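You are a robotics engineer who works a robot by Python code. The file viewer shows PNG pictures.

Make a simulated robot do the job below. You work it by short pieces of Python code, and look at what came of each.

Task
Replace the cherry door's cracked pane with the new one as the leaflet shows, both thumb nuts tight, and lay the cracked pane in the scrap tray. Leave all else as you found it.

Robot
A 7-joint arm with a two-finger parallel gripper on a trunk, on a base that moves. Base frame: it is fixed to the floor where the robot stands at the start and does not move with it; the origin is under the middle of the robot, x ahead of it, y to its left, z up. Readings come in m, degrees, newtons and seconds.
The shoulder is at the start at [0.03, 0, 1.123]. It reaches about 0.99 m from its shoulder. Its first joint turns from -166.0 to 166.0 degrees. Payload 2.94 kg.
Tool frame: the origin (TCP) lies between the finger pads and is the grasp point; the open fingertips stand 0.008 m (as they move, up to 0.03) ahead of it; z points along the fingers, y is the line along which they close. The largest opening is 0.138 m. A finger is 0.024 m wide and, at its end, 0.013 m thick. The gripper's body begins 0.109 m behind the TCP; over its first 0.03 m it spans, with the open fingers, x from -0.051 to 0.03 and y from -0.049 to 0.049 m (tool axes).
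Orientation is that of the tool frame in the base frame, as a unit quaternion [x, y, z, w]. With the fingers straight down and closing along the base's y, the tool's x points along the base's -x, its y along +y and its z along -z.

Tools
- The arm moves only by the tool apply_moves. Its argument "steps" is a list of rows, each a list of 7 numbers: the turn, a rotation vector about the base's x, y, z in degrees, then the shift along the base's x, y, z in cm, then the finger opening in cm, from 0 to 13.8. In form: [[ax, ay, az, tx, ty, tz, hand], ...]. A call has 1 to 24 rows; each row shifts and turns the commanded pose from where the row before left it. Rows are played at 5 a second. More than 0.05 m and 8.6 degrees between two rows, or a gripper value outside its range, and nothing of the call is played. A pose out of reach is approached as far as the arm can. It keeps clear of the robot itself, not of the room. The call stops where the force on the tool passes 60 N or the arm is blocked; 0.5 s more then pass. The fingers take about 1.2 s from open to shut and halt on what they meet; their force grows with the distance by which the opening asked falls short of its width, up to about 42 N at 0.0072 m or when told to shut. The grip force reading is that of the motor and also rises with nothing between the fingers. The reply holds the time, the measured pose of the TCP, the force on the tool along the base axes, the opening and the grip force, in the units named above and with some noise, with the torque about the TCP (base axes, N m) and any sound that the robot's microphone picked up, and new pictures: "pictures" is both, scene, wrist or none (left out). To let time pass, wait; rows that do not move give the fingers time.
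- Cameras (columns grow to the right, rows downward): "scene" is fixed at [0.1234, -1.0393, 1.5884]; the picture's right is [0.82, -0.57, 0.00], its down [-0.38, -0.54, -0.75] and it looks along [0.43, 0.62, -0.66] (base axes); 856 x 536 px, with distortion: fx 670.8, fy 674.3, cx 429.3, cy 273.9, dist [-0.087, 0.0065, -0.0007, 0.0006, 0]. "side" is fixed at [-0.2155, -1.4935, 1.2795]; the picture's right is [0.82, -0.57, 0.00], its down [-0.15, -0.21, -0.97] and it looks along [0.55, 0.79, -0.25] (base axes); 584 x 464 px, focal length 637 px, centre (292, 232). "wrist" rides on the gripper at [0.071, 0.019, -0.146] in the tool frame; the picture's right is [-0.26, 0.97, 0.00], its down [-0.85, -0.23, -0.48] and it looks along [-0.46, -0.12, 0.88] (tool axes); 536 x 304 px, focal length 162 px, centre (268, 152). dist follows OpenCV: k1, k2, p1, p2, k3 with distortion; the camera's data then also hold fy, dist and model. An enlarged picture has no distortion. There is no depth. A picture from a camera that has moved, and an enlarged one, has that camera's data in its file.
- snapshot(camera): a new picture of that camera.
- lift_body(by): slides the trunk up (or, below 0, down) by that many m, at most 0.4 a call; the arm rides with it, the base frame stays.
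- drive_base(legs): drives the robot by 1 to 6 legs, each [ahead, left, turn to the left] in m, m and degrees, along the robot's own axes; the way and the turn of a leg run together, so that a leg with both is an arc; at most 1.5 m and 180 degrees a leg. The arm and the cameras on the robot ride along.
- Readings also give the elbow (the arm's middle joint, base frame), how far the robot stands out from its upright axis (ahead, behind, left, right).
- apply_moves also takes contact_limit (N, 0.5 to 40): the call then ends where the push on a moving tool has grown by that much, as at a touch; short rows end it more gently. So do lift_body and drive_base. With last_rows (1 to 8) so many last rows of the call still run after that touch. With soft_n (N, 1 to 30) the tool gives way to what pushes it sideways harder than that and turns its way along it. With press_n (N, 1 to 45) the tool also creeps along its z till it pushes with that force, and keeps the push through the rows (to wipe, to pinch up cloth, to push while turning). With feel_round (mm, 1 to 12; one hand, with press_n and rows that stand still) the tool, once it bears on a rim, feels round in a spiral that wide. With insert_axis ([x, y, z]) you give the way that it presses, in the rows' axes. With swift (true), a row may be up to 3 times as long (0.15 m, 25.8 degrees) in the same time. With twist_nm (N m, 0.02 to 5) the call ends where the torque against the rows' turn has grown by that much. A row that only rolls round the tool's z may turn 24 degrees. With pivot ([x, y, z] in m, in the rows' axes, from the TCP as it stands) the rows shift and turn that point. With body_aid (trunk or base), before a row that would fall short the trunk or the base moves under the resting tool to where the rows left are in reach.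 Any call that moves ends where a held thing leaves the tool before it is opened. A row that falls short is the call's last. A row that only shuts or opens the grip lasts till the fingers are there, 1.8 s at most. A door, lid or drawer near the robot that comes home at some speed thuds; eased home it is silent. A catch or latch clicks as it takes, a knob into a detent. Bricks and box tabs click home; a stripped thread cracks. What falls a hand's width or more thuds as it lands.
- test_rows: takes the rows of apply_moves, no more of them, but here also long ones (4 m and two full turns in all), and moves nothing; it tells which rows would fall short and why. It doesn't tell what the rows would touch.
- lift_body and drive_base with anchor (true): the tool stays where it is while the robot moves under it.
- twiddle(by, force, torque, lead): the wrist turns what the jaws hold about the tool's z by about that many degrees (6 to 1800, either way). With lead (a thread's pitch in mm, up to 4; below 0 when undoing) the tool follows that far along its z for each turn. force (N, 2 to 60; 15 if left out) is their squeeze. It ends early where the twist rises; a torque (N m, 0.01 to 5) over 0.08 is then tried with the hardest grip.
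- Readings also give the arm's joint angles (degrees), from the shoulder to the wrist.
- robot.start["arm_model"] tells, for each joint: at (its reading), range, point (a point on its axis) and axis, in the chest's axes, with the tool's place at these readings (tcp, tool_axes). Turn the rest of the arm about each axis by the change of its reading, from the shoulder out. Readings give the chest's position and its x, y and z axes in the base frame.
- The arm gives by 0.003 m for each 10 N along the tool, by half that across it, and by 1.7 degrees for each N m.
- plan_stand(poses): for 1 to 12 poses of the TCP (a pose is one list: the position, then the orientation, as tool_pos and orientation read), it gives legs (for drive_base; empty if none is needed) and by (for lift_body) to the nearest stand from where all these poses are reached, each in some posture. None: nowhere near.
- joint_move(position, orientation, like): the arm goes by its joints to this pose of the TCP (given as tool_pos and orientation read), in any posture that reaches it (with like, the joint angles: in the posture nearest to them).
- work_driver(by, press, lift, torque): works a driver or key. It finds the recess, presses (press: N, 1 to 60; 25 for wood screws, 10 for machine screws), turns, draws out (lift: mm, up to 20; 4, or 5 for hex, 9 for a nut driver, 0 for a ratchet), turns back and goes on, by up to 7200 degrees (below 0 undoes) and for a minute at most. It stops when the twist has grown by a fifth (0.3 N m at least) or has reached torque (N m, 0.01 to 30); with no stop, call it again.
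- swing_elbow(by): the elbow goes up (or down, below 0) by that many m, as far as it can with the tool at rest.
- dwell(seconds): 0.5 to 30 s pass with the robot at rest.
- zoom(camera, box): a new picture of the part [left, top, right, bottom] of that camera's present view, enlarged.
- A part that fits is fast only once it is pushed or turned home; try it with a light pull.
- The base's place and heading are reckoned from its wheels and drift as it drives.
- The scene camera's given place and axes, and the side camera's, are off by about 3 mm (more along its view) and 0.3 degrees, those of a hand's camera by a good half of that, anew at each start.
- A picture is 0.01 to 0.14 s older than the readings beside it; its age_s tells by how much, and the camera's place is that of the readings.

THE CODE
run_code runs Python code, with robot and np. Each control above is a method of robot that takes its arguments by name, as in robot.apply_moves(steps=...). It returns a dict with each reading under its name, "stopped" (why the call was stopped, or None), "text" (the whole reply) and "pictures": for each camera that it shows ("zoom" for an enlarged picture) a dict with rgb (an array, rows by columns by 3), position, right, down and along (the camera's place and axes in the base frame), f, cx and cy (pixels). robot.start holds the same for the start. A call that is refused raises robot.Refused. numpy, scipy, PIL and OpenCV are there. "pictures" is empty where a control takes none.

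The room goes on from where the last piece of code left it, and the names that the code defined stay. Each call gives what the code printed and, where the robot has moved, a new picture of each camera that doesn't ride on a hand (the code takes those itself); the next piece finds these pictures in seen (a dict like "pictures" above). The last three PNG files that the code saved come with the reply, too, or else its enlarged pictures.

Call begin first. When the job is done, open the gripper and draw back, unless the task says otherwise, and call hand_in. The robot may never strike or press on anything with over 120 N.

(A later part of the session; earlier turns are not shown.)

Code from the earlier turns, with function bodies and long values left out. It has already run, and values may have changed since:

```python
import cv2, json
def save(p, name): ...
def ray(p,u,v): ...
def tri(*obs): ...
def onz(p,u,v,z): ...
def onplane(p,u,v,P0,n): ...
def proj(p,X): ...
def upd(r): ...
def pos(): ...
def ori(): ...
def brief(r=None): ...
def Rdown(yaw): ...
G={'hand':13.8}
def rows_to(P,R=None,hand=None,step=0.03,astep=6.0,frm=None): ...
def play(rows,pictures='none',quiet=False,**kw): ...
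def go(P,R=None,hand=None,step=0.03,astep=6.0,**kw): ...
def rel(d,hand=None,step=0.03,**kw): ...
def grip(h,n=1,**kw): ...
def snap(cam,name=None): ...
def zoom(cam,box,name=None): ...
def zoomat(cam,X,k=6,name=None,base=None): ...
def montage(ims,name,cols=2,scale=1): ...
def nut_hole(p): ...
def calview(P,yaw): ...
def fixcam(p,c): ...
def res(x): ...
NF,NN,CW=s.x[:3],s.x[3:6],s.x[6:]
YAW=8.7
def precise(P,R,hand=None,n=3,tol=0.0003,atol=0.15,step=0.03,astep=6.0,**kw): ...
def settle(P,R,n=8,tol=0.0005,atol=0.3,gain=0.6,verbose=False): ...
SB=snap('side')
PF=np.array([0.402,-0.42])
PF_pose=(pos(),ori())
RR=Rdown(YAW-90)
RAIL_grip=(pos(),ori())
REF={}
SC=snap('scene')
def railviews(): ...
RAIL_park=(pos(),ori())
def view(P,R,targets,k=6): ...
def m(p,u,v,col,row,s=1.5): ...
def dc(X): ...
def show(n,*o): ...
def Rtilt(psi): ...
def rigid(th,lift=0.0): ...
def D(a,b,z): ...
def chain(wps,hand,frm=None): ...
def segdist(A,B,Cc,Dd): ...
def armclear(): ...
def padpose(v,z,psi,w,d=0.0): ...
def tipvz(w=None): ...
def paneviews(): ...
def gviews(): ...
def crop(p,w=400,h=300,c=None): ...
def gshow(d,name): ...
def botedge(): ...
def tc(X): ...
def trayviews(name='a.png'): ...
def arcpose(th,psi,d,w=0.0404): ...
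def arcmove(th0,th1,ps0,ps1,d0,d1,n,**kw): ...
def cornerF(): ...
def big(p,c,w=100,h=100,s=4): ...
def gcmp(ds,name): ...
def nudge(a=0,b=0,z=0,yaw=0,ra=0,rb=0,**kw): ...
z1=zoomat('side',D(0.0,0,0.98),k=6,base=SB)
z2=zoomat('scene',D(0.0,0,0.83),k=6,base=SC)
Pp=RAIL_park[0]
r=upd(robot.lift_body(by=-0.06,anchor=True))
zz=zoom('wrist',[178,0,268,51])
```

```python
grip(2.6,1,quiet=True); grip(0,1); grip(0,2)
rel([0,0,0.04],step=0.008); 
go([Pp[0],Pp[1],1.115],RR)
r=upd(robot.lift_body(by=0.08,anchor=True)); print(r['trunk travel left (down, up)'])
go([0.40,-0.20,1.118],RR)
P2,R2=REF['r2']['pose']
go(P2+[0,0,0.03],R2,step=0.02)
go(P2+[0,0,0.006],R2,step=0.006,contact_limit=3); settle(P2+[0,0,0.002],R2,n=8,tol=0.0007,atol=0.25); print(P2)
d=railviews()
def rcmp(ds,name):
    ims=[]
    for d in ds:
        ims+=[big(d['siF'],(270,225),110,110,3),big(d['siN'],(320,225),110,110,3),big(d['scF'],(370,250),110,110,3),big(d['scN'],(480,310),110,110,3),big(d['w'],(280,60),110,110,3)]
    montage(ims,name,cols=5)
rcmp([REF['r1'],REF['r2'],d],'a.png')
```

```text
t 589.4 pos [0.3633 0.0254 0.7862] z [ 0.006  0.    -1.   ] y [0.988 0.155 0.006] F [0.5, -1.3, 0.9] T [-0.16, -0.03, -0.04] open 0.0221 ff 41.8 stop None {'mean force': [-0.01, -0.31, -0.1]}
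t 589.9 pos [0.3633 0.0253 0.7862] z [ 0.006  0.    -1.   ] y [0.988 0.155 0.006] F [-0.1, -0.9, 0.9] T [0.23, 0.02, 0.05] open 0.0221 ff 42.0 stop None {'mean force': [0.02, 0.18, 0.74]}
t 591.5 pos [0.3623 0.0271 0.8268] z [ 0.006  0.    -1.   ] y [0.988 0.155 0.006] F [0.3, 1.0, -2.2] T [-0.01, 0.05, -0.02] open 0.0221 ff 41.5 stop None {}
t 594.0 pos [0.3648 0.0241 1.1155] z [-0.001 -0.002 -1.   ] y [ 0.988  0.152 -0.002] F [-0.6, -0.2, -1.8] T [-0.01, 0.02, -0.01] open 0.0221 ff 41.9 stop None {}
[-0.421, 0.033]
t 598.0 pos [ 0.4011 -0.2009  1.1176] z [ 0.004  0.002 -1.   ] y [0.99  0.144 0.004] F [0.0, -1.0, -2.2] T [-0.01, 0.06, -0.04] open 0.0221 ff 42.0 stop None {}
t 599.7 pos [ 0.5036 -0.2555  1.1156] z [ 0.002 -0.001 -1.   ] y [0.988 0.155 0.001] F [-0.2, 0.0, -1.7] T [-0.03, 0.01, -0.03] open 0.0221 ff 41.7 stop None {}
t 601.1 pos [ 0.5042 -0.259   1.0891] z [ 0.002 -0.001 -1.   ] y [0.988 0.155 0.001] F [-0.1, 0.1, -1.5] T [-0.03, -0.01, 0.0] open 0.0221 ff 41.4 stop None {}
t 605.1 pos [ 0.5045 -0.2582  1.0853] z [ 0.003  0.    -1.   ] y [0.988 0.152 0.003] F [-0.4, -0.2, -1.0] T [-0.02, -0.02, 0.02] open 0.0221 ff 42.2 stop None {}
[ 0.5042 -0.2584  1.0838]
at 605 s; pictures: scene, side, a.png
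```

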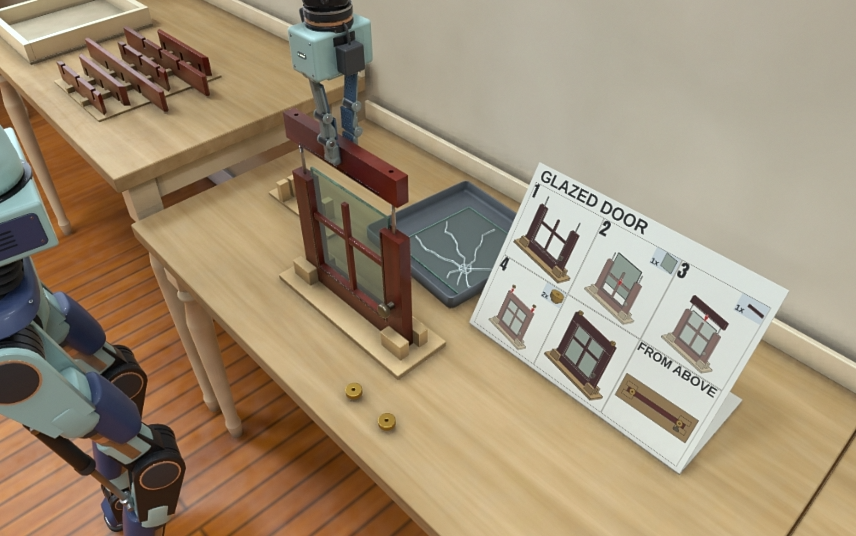

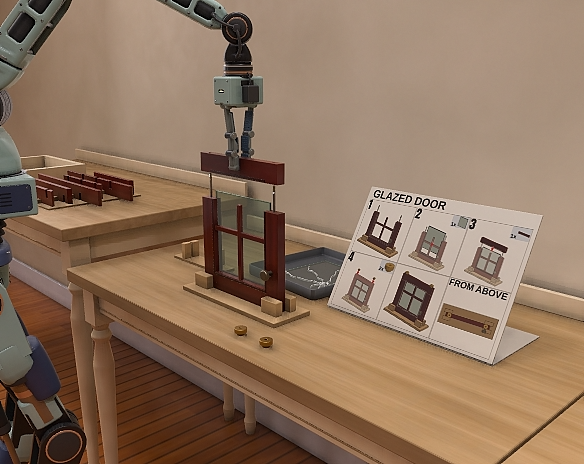

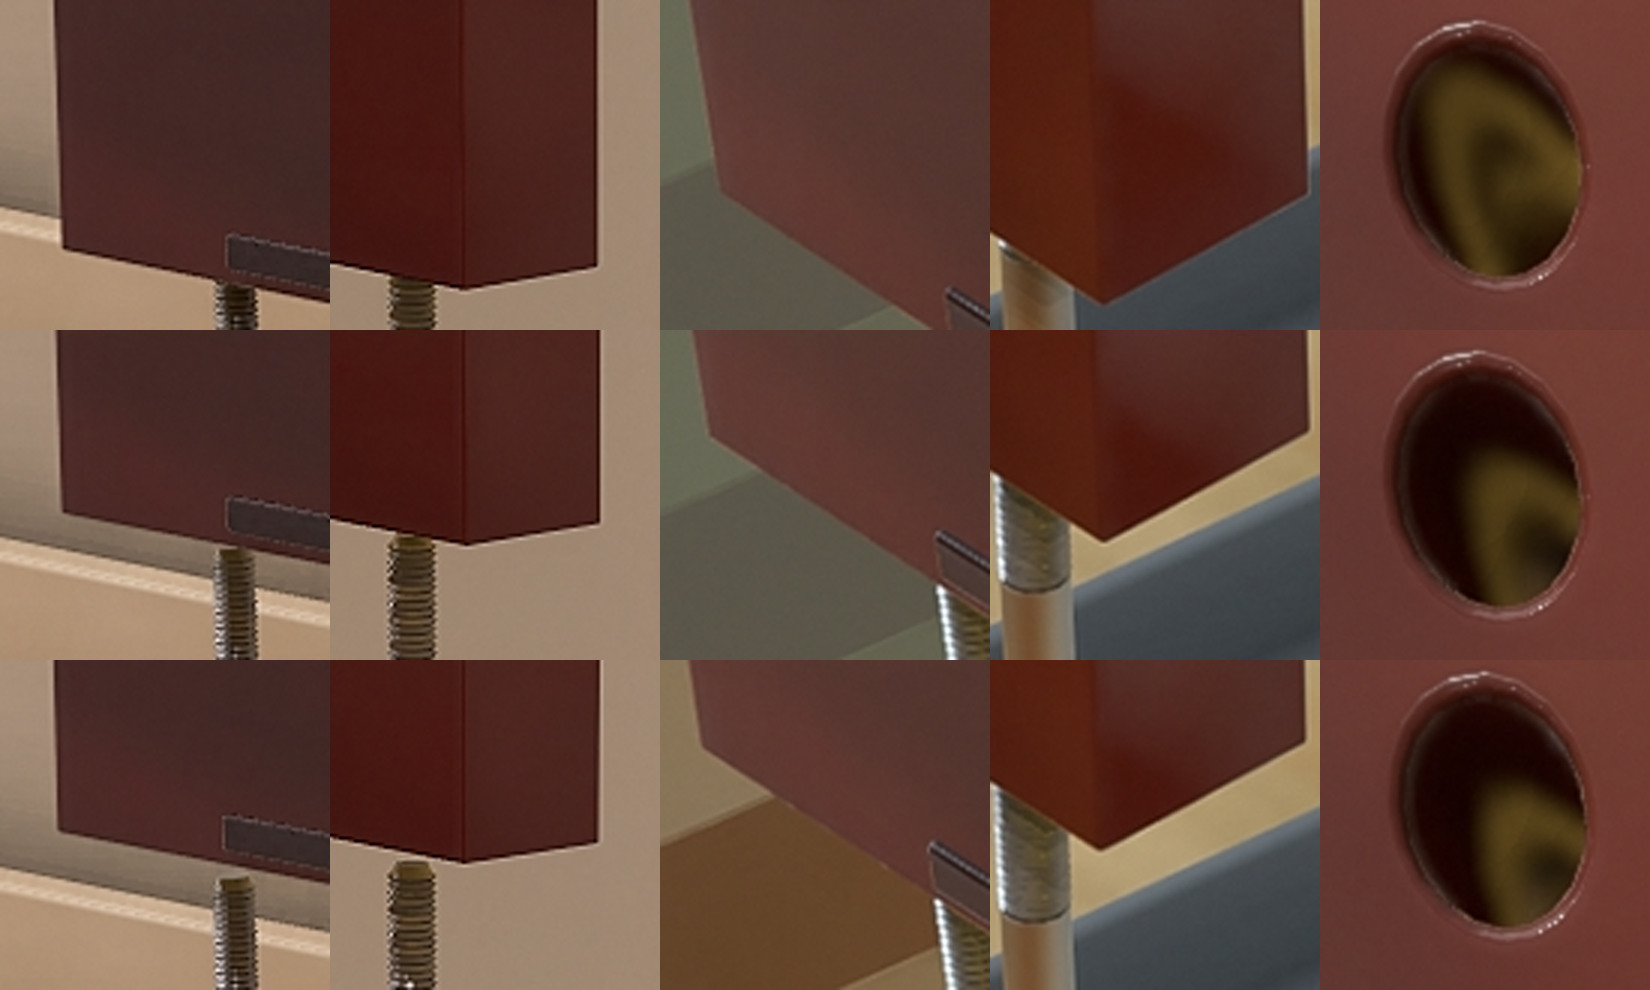

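```python
r=play([[0,0,0,0,0,-0.1,0]]*12,contact_limit=3); grip(0,3); print(dc(pos()))
if not r['stopped']:
    r=go(RAIL_grip[0]+[0,0,0.024],None,step=0.003,contact_limit=4); grip(0,3); print(dc(pos()))
d=railviews(); montage([d['siF'],d['siN']],'a.png')
```

```text
t 608.0 pos [ 0.5055 -0.2587  1.0736] z [ 0.003  0.    -1.   ] y [0.988 0.152 0.003] F [-0.4, 0.0, -1.2] T [0.0, 0.04, 0.02] open 0.0221 ff 42.5 stop None {}
t 608.6 pos [ 0.5056 -0.2588  1.0737] z [ 0.003  0.    -1.   ] y [0.988 0.152 0.003] F [0.1, -1.0, -1.5] T [-0.02, -0.02, 0.02] open 0.0221 ff 42.2 stop None {'mean force': [0.0, -0.41, -1.48]}
[  -0.7068    0.942  1073.7   ]
t 611.1 pos [ 0.5042 -0.2584  1.0519] z [ 0.  0. -1.] y [0.988 0.152 0.   ] F [-0.2, -0.5, -1.5] T [-0.02, 0.03, 0.0] open 0.0221 ff 42.1 stop stopped in row 10: the force on the tool changed by as much as was asked; the commanded pose now lies on the row's line, as far along as the tool got {}
t 611.7 pos [ 0.5042 -0.2584  1.0521] z [ 0.002 -0.001 -1.   ] y [0.988 0.152 0.001] F [0.5, -2.9, -2.4] T [-0.03, -0.04, -0.01] open 0.0221 ff 41.7 stop None {'mean force': [0.38, -2.14, -2.12]}
[  -0.0996   -0.3814 1052.1   ]
at 612 s; pictures: scene, side, a.png
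```

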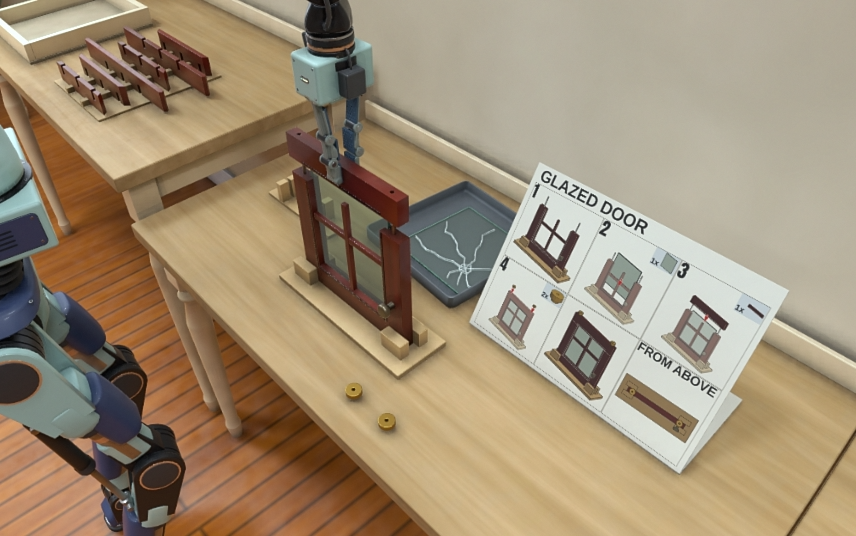

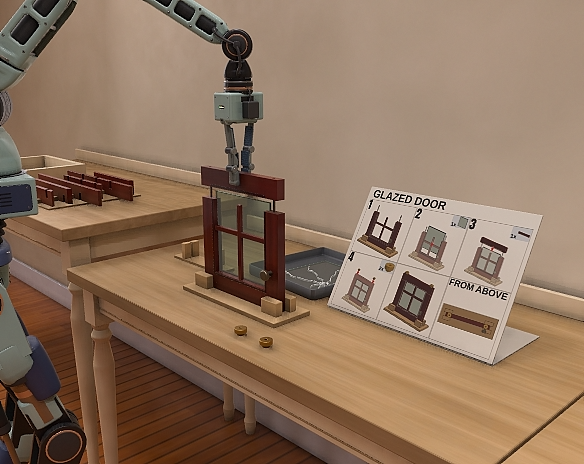

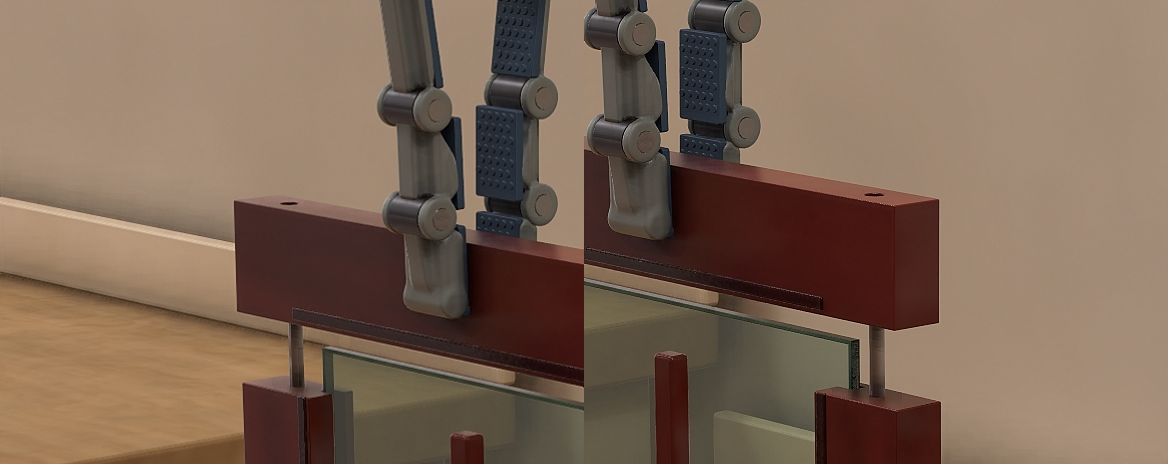

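```python
nudge(a=-0.7,b=0.2)
r=play([[0,0,0,0,0,-0.1,0]]*18,contact_limit=5); grip(0,3); print(dc(pos()))
d=railviews(); montage([d['siF'],d['siN']],'a.png')
```

```text
t 612.6 pos [ 0.5047 -0.2583  1.0517] z [ 0.002 -0.001 -1.   ] y [0.988 0.152 0.001] F [-0.4, -1.5, -0.9] T [0.01, 0.0, 0.02] open 0.0221 ff 42.2 stop None {'mean force': [-0.36, -2.16, -1.07]}
[  -0.0764    0.1279 1051.7   ]
t 616.6 pos [ 0.5047 -0.2575  1.0349] z [ 0.003  0.    -1.   ] y [0.988 0.152 0.003] F [0.0, 0.1, -1.7] T [-0.01, 0.04, -0.01] open 0.0221 ff 41.4 stop None {}
t 617.3 pos [ 0.5046 -0.2574  1.0347] z [ 0.003  0.    -1.   ] y [0.988 0.152 0.003] F [0.6, -0.4, -0.4] T [-0.01, 0.0, 0.0] open 0.0221 ff 41.6 stop None {'mean force': [-0.09, -0.01, -1.11]}
[   0.8284    0.1652 1034.7   ]
at 617 s; pictures: scene, side, a.png
```

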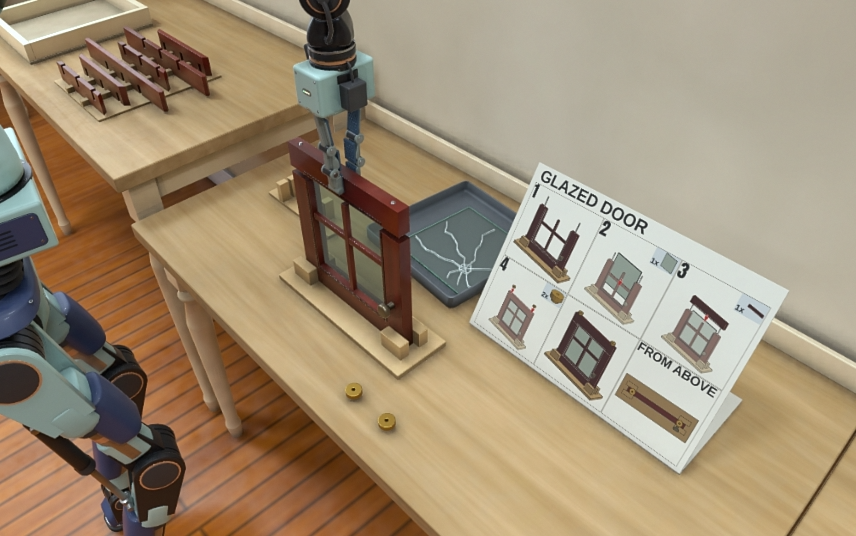

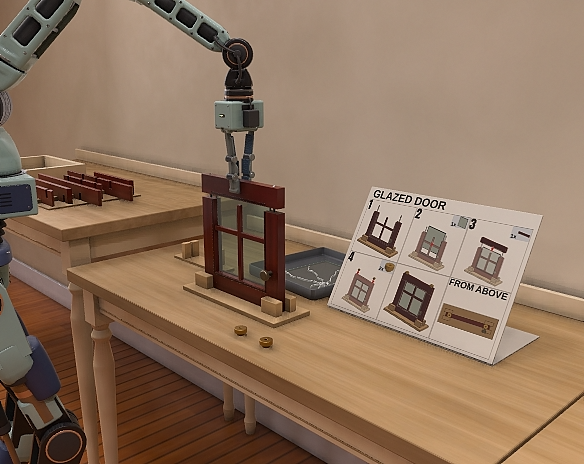

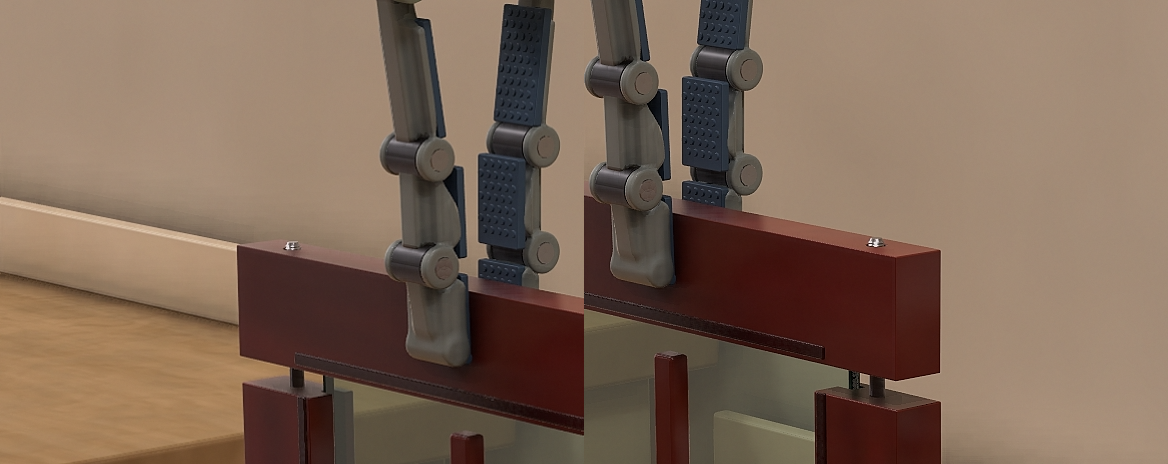

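```python
r=play([[0,0,0,0,0,-0.1,0]]*18,contact_limit=6); grip(0,3); print(dc(pos()))
d=railviews(); montage([REF['r0']['siF'],REF['r0']['siN'],d['siF'],d['siN']],'a.png')
```

```text
t 620.7 pos [ 0.5049 -0.2573  1.0244] z [ 0.003  0.    -1.   ] y [0.988 0.152 0.003] F [0.0, -0.8, 1.6] T [0.33, 0.08, 0.07] open 0.0221 ff 42.4 stop stopped in row 15: the force on the tool changed by as much as was asked; the commanded pose now lies on the row's line, as far along as the tool got {}
t 621.4 pos [ 0.5049 -0.2572  1.0244] z [ 0.002 -0.001 -1.   ] y [0.988 0.152 0.001] F [-0.6, -0.4, 0.4] T [0.04, 0.01, 0.05] open 0.0221 ff 41.6 stop None {'mean force': [0.12, -0.06, 0.17]}
[   0.9807    0.492  1024.4   ]
at 621 s; pictures: scene, side, a.png
```

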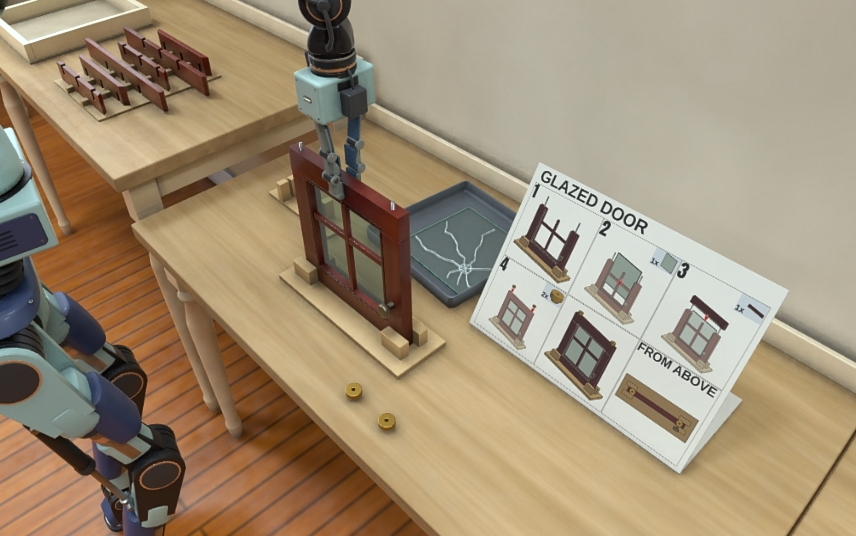

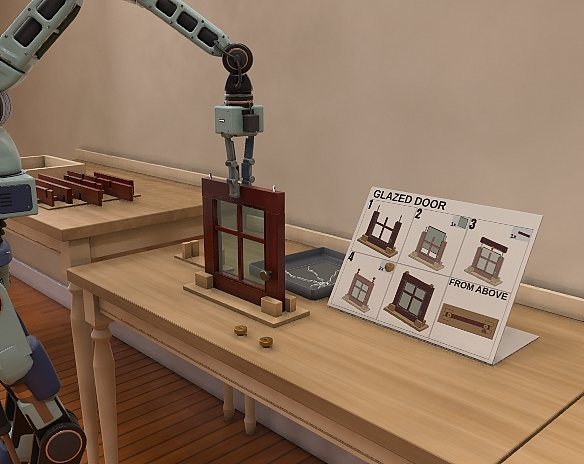

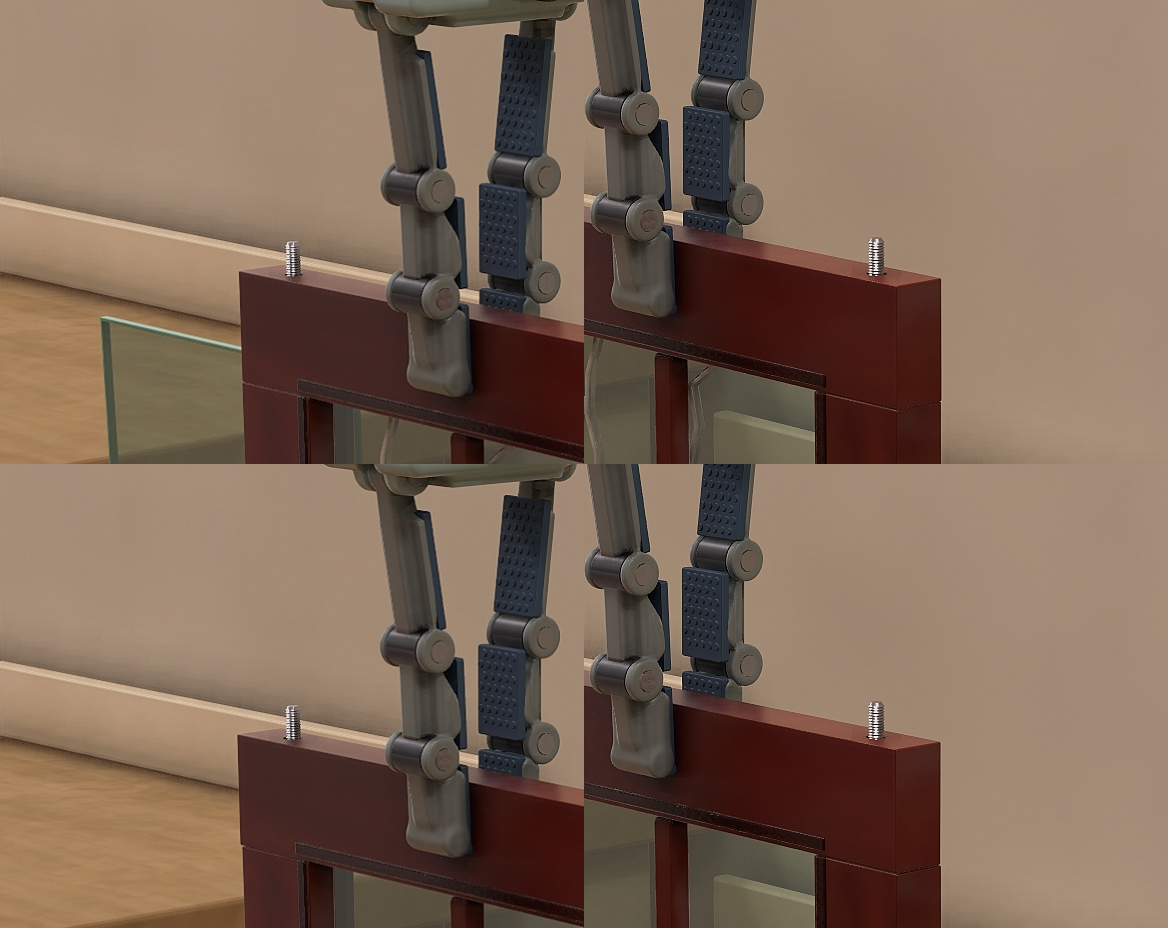

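```python
grip(2.6,1,quiet=True); grip(4.5,2)
rel([0,0,0.04],step=0.01,contact_limit=4); rel([0,0,0.05])
R0=Rdown(YAW)
go([PF[0],PF[1],1.11],R0,hand=4.2)
Pq=PF_pose[0].copy()
go([Pq[0],Pq[1],0.81],R0); settle([Pq[0],Pq[1],0.81],R0,n=4,tol=0.001,atol=0.4)
ZNT=0.7545
z=fixcam(zoomat('wrist',[Pq[0],Pq[1],ZNT],k=5,name='w.png'),CW); h=nut_hole(z); print(h)
if h: print(onz(z,h[0],h[1],ZNT))
```

```text
t 622.8 pos [ 0.5049 -0.2573  1.0244] z [ 0.002 -0.001 -1.   ] y [0.988 0.152 0.001] F [-0.5, -0.3, -0.1] T [-0.02, 0.0, -0.02] open 0.0452 ff 0.4 stop None {'mean force': [0.0, 0.02, -0.5]}
t 624.8 pos [ 0.5035 -0.2602  1.0638] z [ 0.002 -0.001 -1.   ] y [0.988 0.152 0.001] F [0.4, 0.0, 0.1] T [0.02, -0.03, -0.04] open 0.0452 ff 0.2 stop None {}
t 625.7 pos [ 0.5049 -0.2586  1.1125] z [ 0.002 -0.001 -1.   ] y [0.988 0.152 0.001] F [-0.9, 0.0, -0.5] T [0.01, 0.02, 0.05] open 0.0452 ff 0.1 stop None {}
t 629.2 pos [ 0.4025 -0.4219  1.111 ] z [-0.     0.006 -1.   ] y [-0.15   0.989  0.006] F [-0.8, 0.3, -0.2] T [0.0, 0.02, -0.02] open 0.0422 ff 0.1 stop None {}
t 631.8 pos [ 0.4022 -0.4192  0.8081] z [-0.004 -0.    -1.   ] y [-0.15   0.989  0.   ] F [0.5, 0.0, 0.8] T [0.01, 0.03, -0.04] open 0.0422 ff 0.0 stop None {}
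t 633.8 pos [ 0.4024 -0.4206  0.8099] z [-0.004 -0.002 -1.   ] y [-0.15   0.989 -0.002] F [0.2, 0.0, -0.2] T [-0.03, -0.05, 0.01] open 0.0423 ff 0.4 stop None {}
(np.float64(265.1887254901961), np.float64(151.24754901960785), np.int64(408))
[ 0.4018 -0.421   0.7545]
at 634 s; pictures: scene, side, w.png
```

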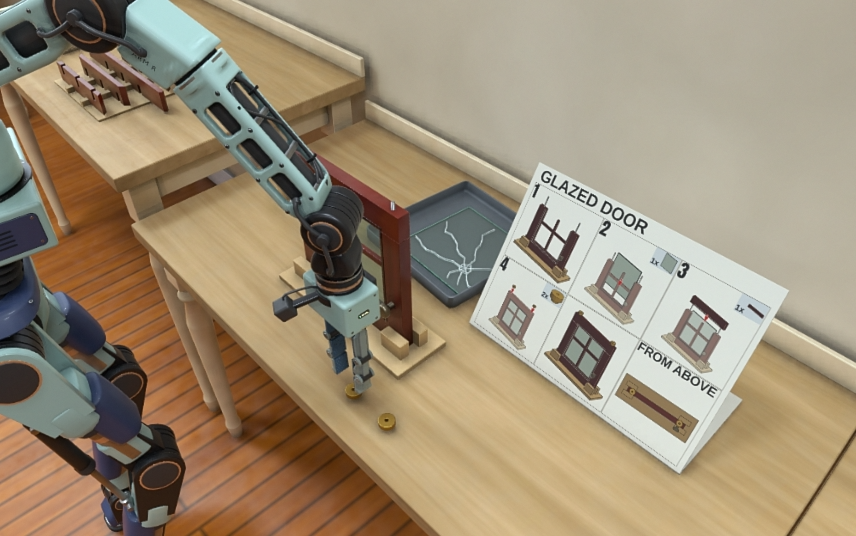

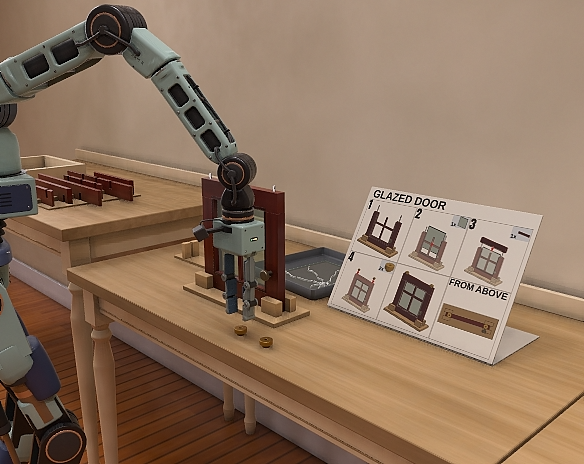

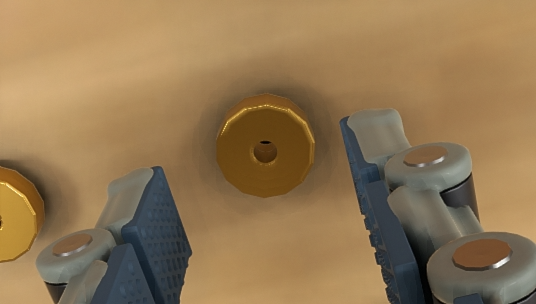

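```python
T=np.array([0.4022,-0.421,0.7738])
go(T+[0,0,0.002],None,step=0.008,contact_limit=4); settle(T,R0,n=8,tol=0.0006,atol=0.35)
grip(3.2,1,quiet=True); grip(0,1); grip(0,2); NUT_pick=(pos(),ori())
rel([0,0,0.03],step=0.008)
go([T[0],T[1],1.11],R0)
go([NF[0],NF[1],1.11],R0)
go([NF[0],NF[1],1.085],R0,step=0.01); settle([NF[0],NF[1],1.08],R0,n=8,tol=0.0006,atol=0.3)
def nutviews(X,name='a.png'):
    zw=zoom('wrist',[223,100,313,151]); zi=zoomat('side',X+[0,0,0.005],k=6,base=SB); zs=zoomat('scene',X+[0,0,0.005],k=6,base=SC)
    montage([cv2.resize(zw['rgb'],None,fx=1.5,fy=1.5)[:, 150:650],big(zi,(292,232),166,152,3),big(zs,(428,268),250,228,2)],name,cols=3)
    return zw,zi,zs
zw,zi,zs=nutviews(NF)
def intool(X): return ori().inv().apply(X-pos())
h=nut_hole(zw); print(h)
q=fixcam(zw,CW); zt=ori().as_matrix()[:,2]
if h:
    Xh=onplane(q,h[0],h[1],pos()+zt*0.0195,zt); print('nut in tool',intool(Xh)*1000,'world',Xh)
```

```text
t 635.7 pos [ 0.4022 -0.4218  0.7764] z [-0.004 -0.002 -1.   ] y [-0.15   0.989 -0.002] F [-0.2, 0.0, 0.4] T [0.01, -0.02, -0.06] open 0.0423 ff 0.0 stop None {}
t 640.2 pos [ 0.4021 -0.4198  0.7733] z [-0.004 -0.002 -1.   ] y [-0.15   0.989 -0.002] F [-1.0, -0.2, 0.0] T [-0.01, 0.0, -0.03] open 0.0424 ff 0.1 stop None {}
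t 641.6 pos [ 0.4022 -0.4199  0.7733] z [-0.004 -0.002 -1.   ] y [-0.154  0.988 -0.002] F [-0.5, -0.8, 0.1] T [-0.03, -0.03, 0.0] open 0.0271 ff 41.8 stop None {'mean force': [-0.1, -0.22, 0.12]}
t 642.1 pos [ 0.4022 -0.4199  0.7733] z [-0.004 -0.002 -1.   ] y [-0.154  0.988 -0.002] F [0.5, -0.2, 0.1] T [0.0, -0.04, 0.0] open 0.0271 ff 42.1 stop None {'mean force': [0.05, -0.32, -0.04]}
t 643.3 pos [ 0.4021 -0.4211  0.8035] z [-0.004 -0.002 -1.   ] y [-0.154  0.988 -0.002] F [0.1, -0.5, -0.6] T [0.02, 0.02, 0.0] open 0.0271 ff 41.7 stop None {}
t 645.9 pos [ 0.4031 -0.4203  1.1108] z [-0.004 -0.002 -1.   ] y [-0.154  0.988 -0.002] F [0.1, 0.2, -0.3] T [0.05, 0.02, -0.01] open 0.0271 ff 41.7 stop None {}
t 648.3 pos [ 0.4855 -0.1457  1.1075] z [ 0.006  0.004 -1.   ] y [-0.154  0.988  0.004] F [-0.3, -1.1, -0.8] T [0.0, 0.0, 0.01] open 0.0271 ff 41.6 stop None {}
t 649.2 pos [ 0.4887 -0.148   1.0854] z [ 0.002 -0.002 -1.   ] y [-0.154  0.988 -0.002] F [0.4, 0.9, 0.7] T [0.0, 0.02, 0.0] open 0.0271 ff 41.6 stop None {}
t 653.6 pos [ 0.4879 -0.1472  1.0806] z [ 0.002 -0.002 -1.   ] y [-0.154  0.988 -0.002] F [0.5, 0.5, -0.1] T [-0.02, -0.02, -0.01] open 0.0271 ff 42.1 stop None {}
(np.float64(262.6775700934579), np.float64(238.50467289719626), np.int64(856))
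nut in tool [ 0.4531 -1.439  19.5   ] world [ 0.4877 -0.1487  1.0611]
at 654 s; pictures: scene, side, a.png
```

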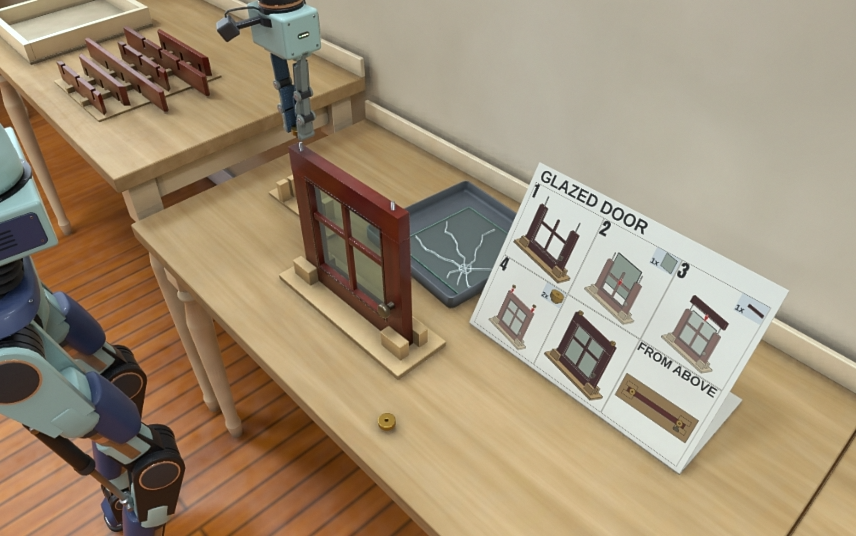

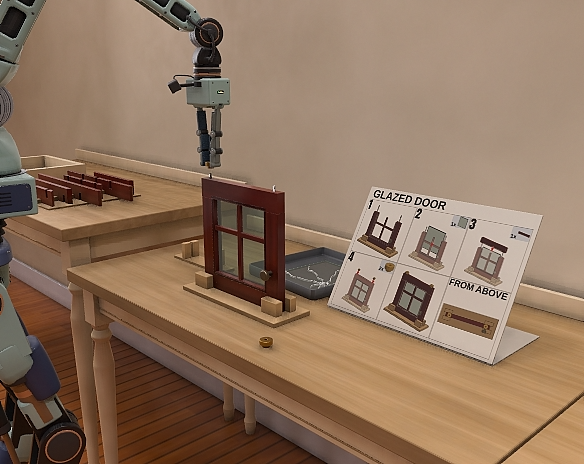

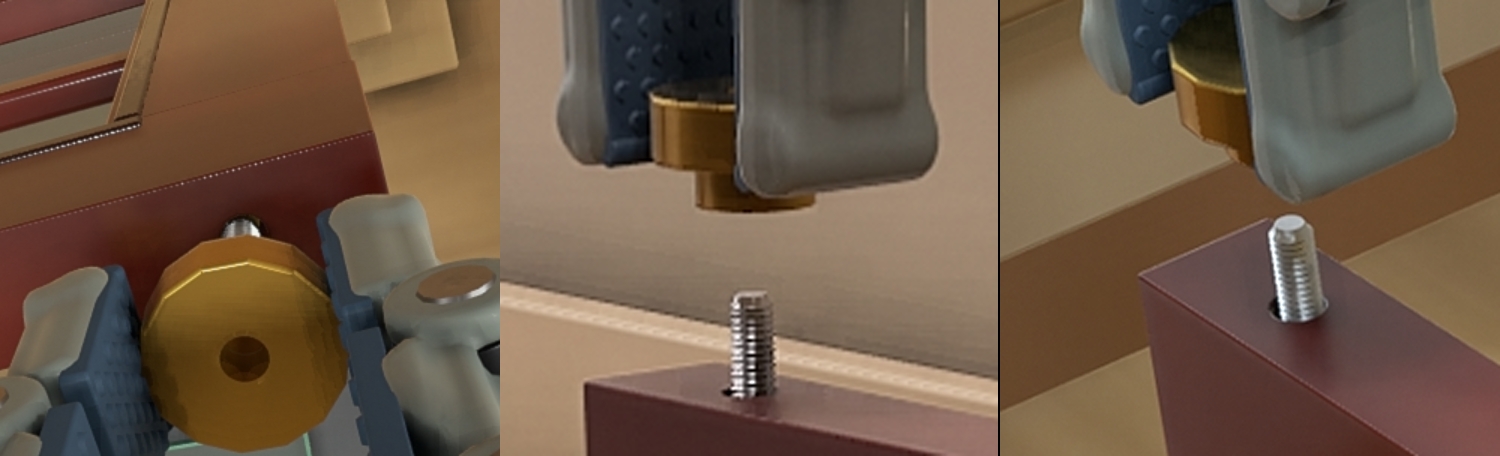

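```python
print(onz(q,262,150,1.0215))
T=np.array([0.4876,-0.1461,1.0720])
go(T,None,step=0.003); settle(T,R0,n=8,tol=0.0005,atol=0.35)
zw,zi,zs=nutviews(NF)
```

```text
[ 0.484  -0.1486  1.0215]
t 654.5 pos [ 0.4876 -0.1466  1.0702] z [ 0.    -0.002 -1.   ] y [-0.154  0.988 -0.002] F [0.1, -0.1, -1.0] T [-0.01, 0.04, 0.0] open 0.0271 ff 40.9 stop None {}
t 658.4 pos [ 0.4872 -0.1463  1.072 ] z [ 0.002 -0.002 -1.   ] y [-0.154  0.988 -0.002] F [-0.7, 0.5, -1.1] T [-0.01, 0.03, 0.02] open 0.0271 ff 41.5 stop None {}
at 658 s; pictures: scene, side, a.png
```

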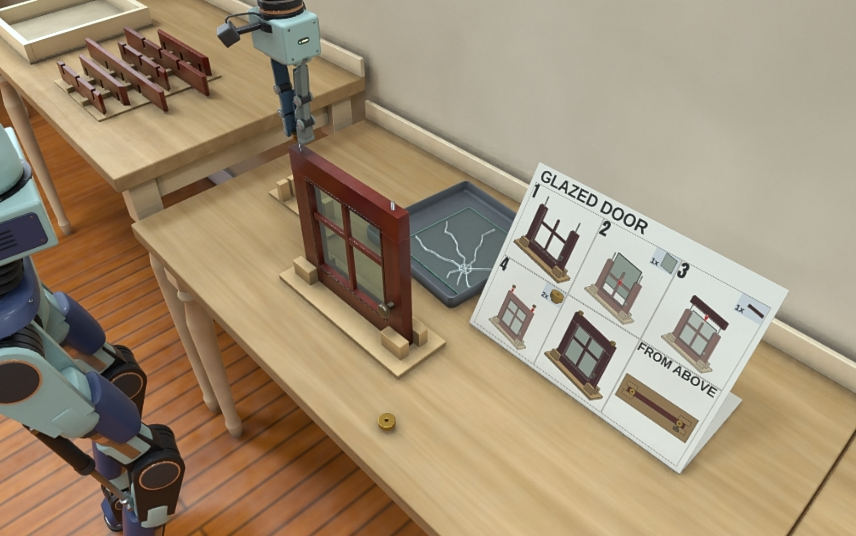

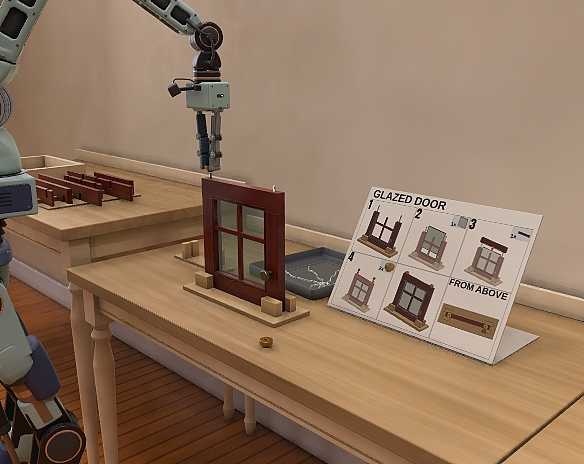

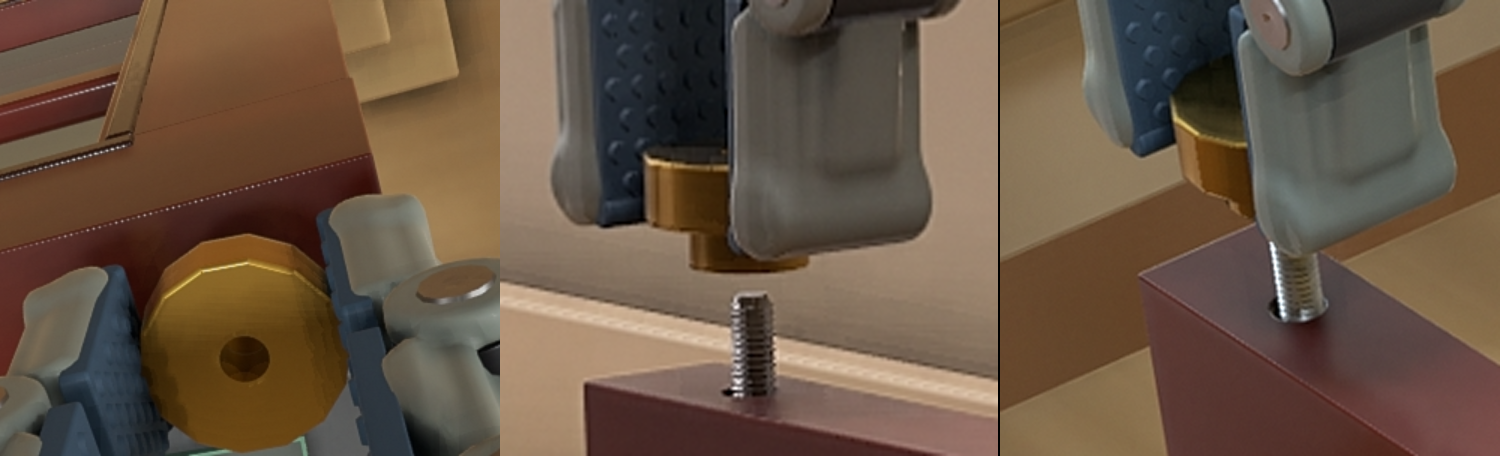

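```python
r=play([[0,0,0,0,0,-0.08,0]]*22,contact_limit=3.5); grip(0,3)
zw,zi,zs=nutviews(NF)
```

```text
t 662.2 pos [ 0.4863 -0.1475  1.0598] z [ 0.    -0.004 -1.   ] y [-0.152  0.988 -0.004] F [-0.3, -2.0, -0.7] T [-0.06, 0.05, -0.03] open 0.0265 ff 41.9 stop stopped in row 16: the force on the tool changed by as much as was asked; the commanded pose now lies on the row's line, as far along as the tool got {}
t 662.9 pos [ 0.4863 -0.1475  1.0598] z [ 0.    -0.004 -1.   ] y [-0.152  0.988 -0.004] F [-1.5, -2.5, 0.1] T [0.0, 0.05, 0.01] open 0.0265 ff 41.9 stop None {'mean force': [-1.8, -2.31, 0.1]}
at 663 s; pictures: scene, side, a.png
```

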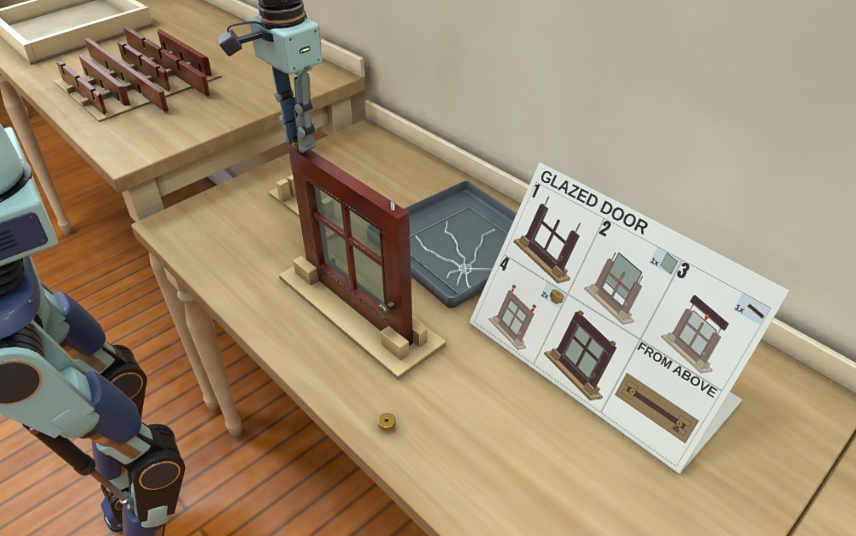

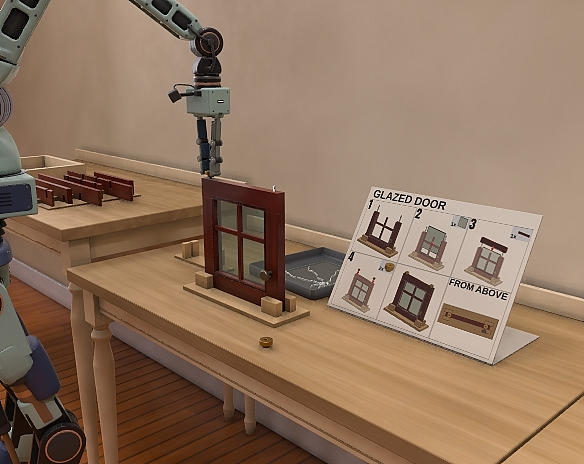

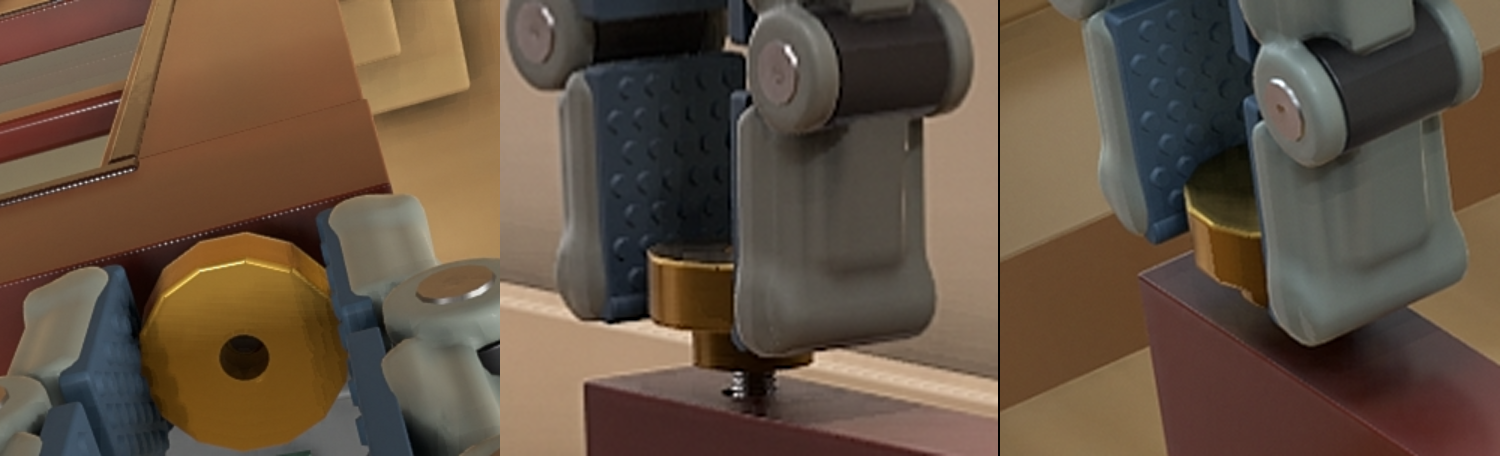

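```python
play([[0,0,0,-0.04,-0.05,0,0]]+[[0,0,0,0,0,0,0]]*3)
r=play([[0,0,0,0,0,-0.04,0]]*8,contact_limit=3); grip(0,3)
zi0=zoomat('side',NF+[0,0,0.005],k=6,base=SB)
r=upd(robot.twiddle(by=360,force=15,lead=1.0)); G['hand']=r['opening']*100
brief(); print(r['text'].split('chest axes')[1].split('\n',1)[1]); print(r['joint angles'])
zi1=zoomat('side',NF+[0,0,0.005],k=6,base=SB)
montage([big(zi0,(292,232),166,152,4),big(zi1,(292,232),166,152,4)],'a.png')
```

```text
t 663.8 pos [ 0.4862 -0.1476  1.0598] z [ 0.    -0.002 -1.   ] y [-0.152  0.988 -0.002] F [0.4, -0.9, -0.1] T [0.0, 0.06, -0.01] open 0.0265 ff 41.6 stop None {'mean force': [-0.58, -1.1, -0.19]}
t 665.0 pos [ 0.4862 -0.1476  1.0598] z [ 0.    -0.002 -1.   ] y [-0.152  0.988 -0.002] F [0.1, -0.4, -0.8] T [-0.05, 0.01, 0.02] open 0.0265 ff 41.7 stop stopped in row 3: the force on the tool changed by as much as was asked; the commanded pose now lies on the row's line, as far along as the tool got {}
t 665.7 pos [ 0.4862 -0.1476  1.0598] z [ 0.    -0.002 -1.   ] y [-0.152  0.988 -0.002] F [0.2, -0.6, 0.8] T [0.02, 0.0, -0.01] open 0.0265 ff 41.9 stop None {'mean force': [0.04, -0.21, 0.21]}
t 683.0 pos [ 0.4879 -0.1472  1.0578] z [-0.     0.006 -1.   ] y [ 0.146 -0.989 -0.006] F [0.0, -0.1, -0.5] T [0.01, 0.03, -0.02] open 0.0405 ff 0.2 stop None {'mean force': [-0.27, -0.37, -0.01]}
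fingers rolled: 360.0
strokes: 3
[-17.5, 32.5, -47.0, 102.2, 27.9, 57.9, 131.3]
at 683 s; pictures: scene, side, a.png
```

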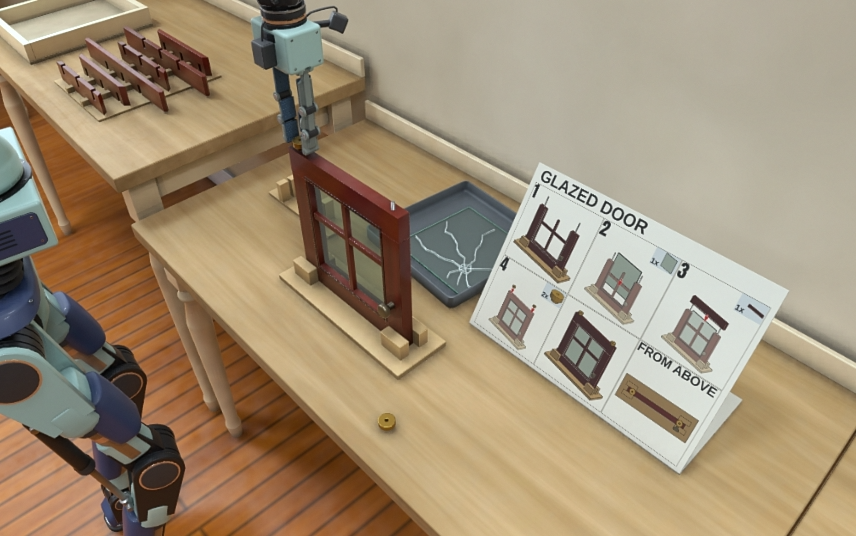

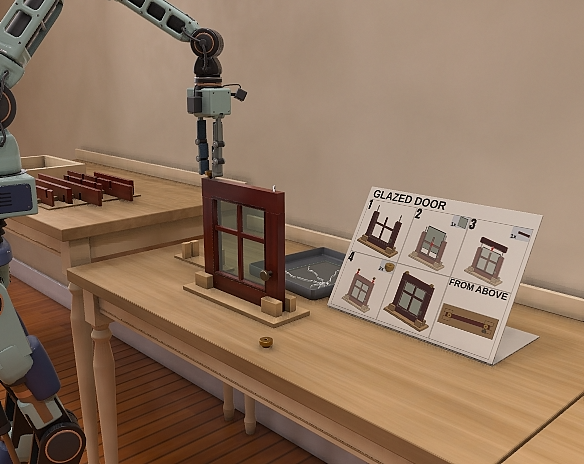

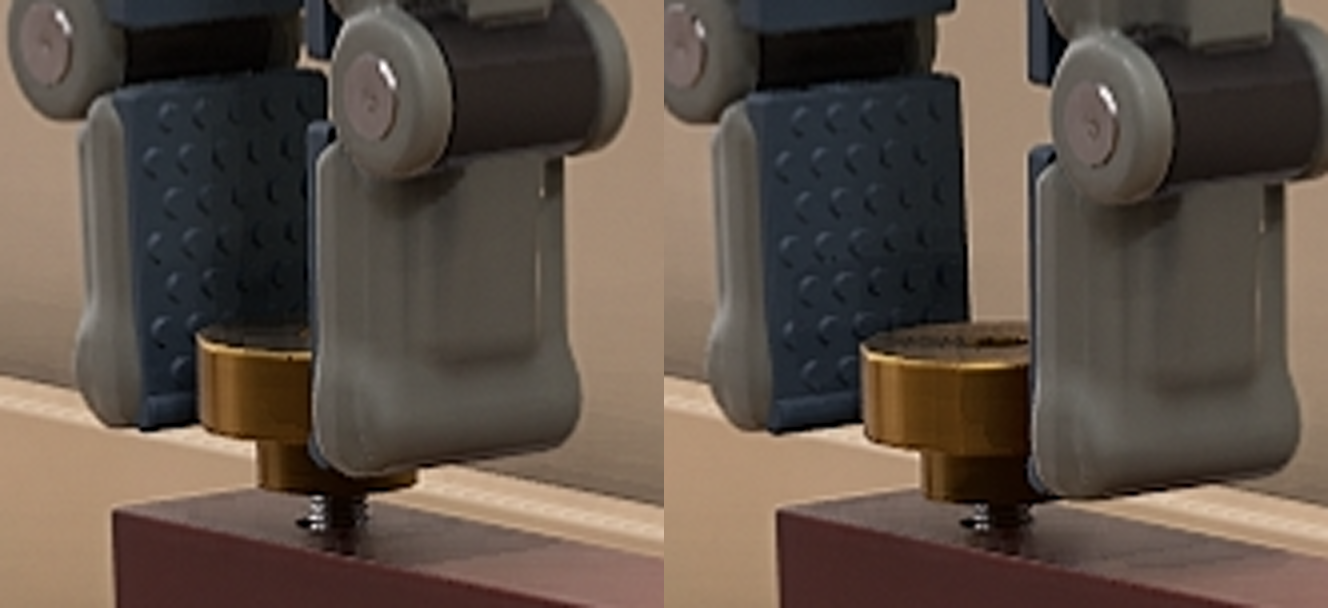

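```python
tot=360
r=upd(robot.twiddle(by=1000,force=15,lead=1.0)); G['hand']=r['opening']*100; tot+=r['fingers rolled']
brief(); print(r['text'].split('chest axes')[1].split('\n',1)[1]); print(r['joint angles'],tot)
zi2=zoomat('side',NF+[0,0,0.005],k=6,base=SB)
montage([big(zi1,(292,232),166,152,4),big(zi2,(292,232),166,152,4)],'a.png')
```

```text
t 744.7 pos [ 0.4873 -0.148   1.0547] z [-0.018  0.005 -1.   ] y [ 0.999 -0.037 -0.018] F [0.8, 0.4, -0.2] T [0.0, 0.01, -0.01] open 0.0398 ff 0.1 stop None {'mean force': [-0.41, -0.14, -0.13]}
fingers rolled: 1000.0
strokes: 7
[-4.4, 28.3, -28.7, 101.4, 16.0, 55.5, 61.3] 1360.0
at 745 s; pictures: scene, side, a.png
```

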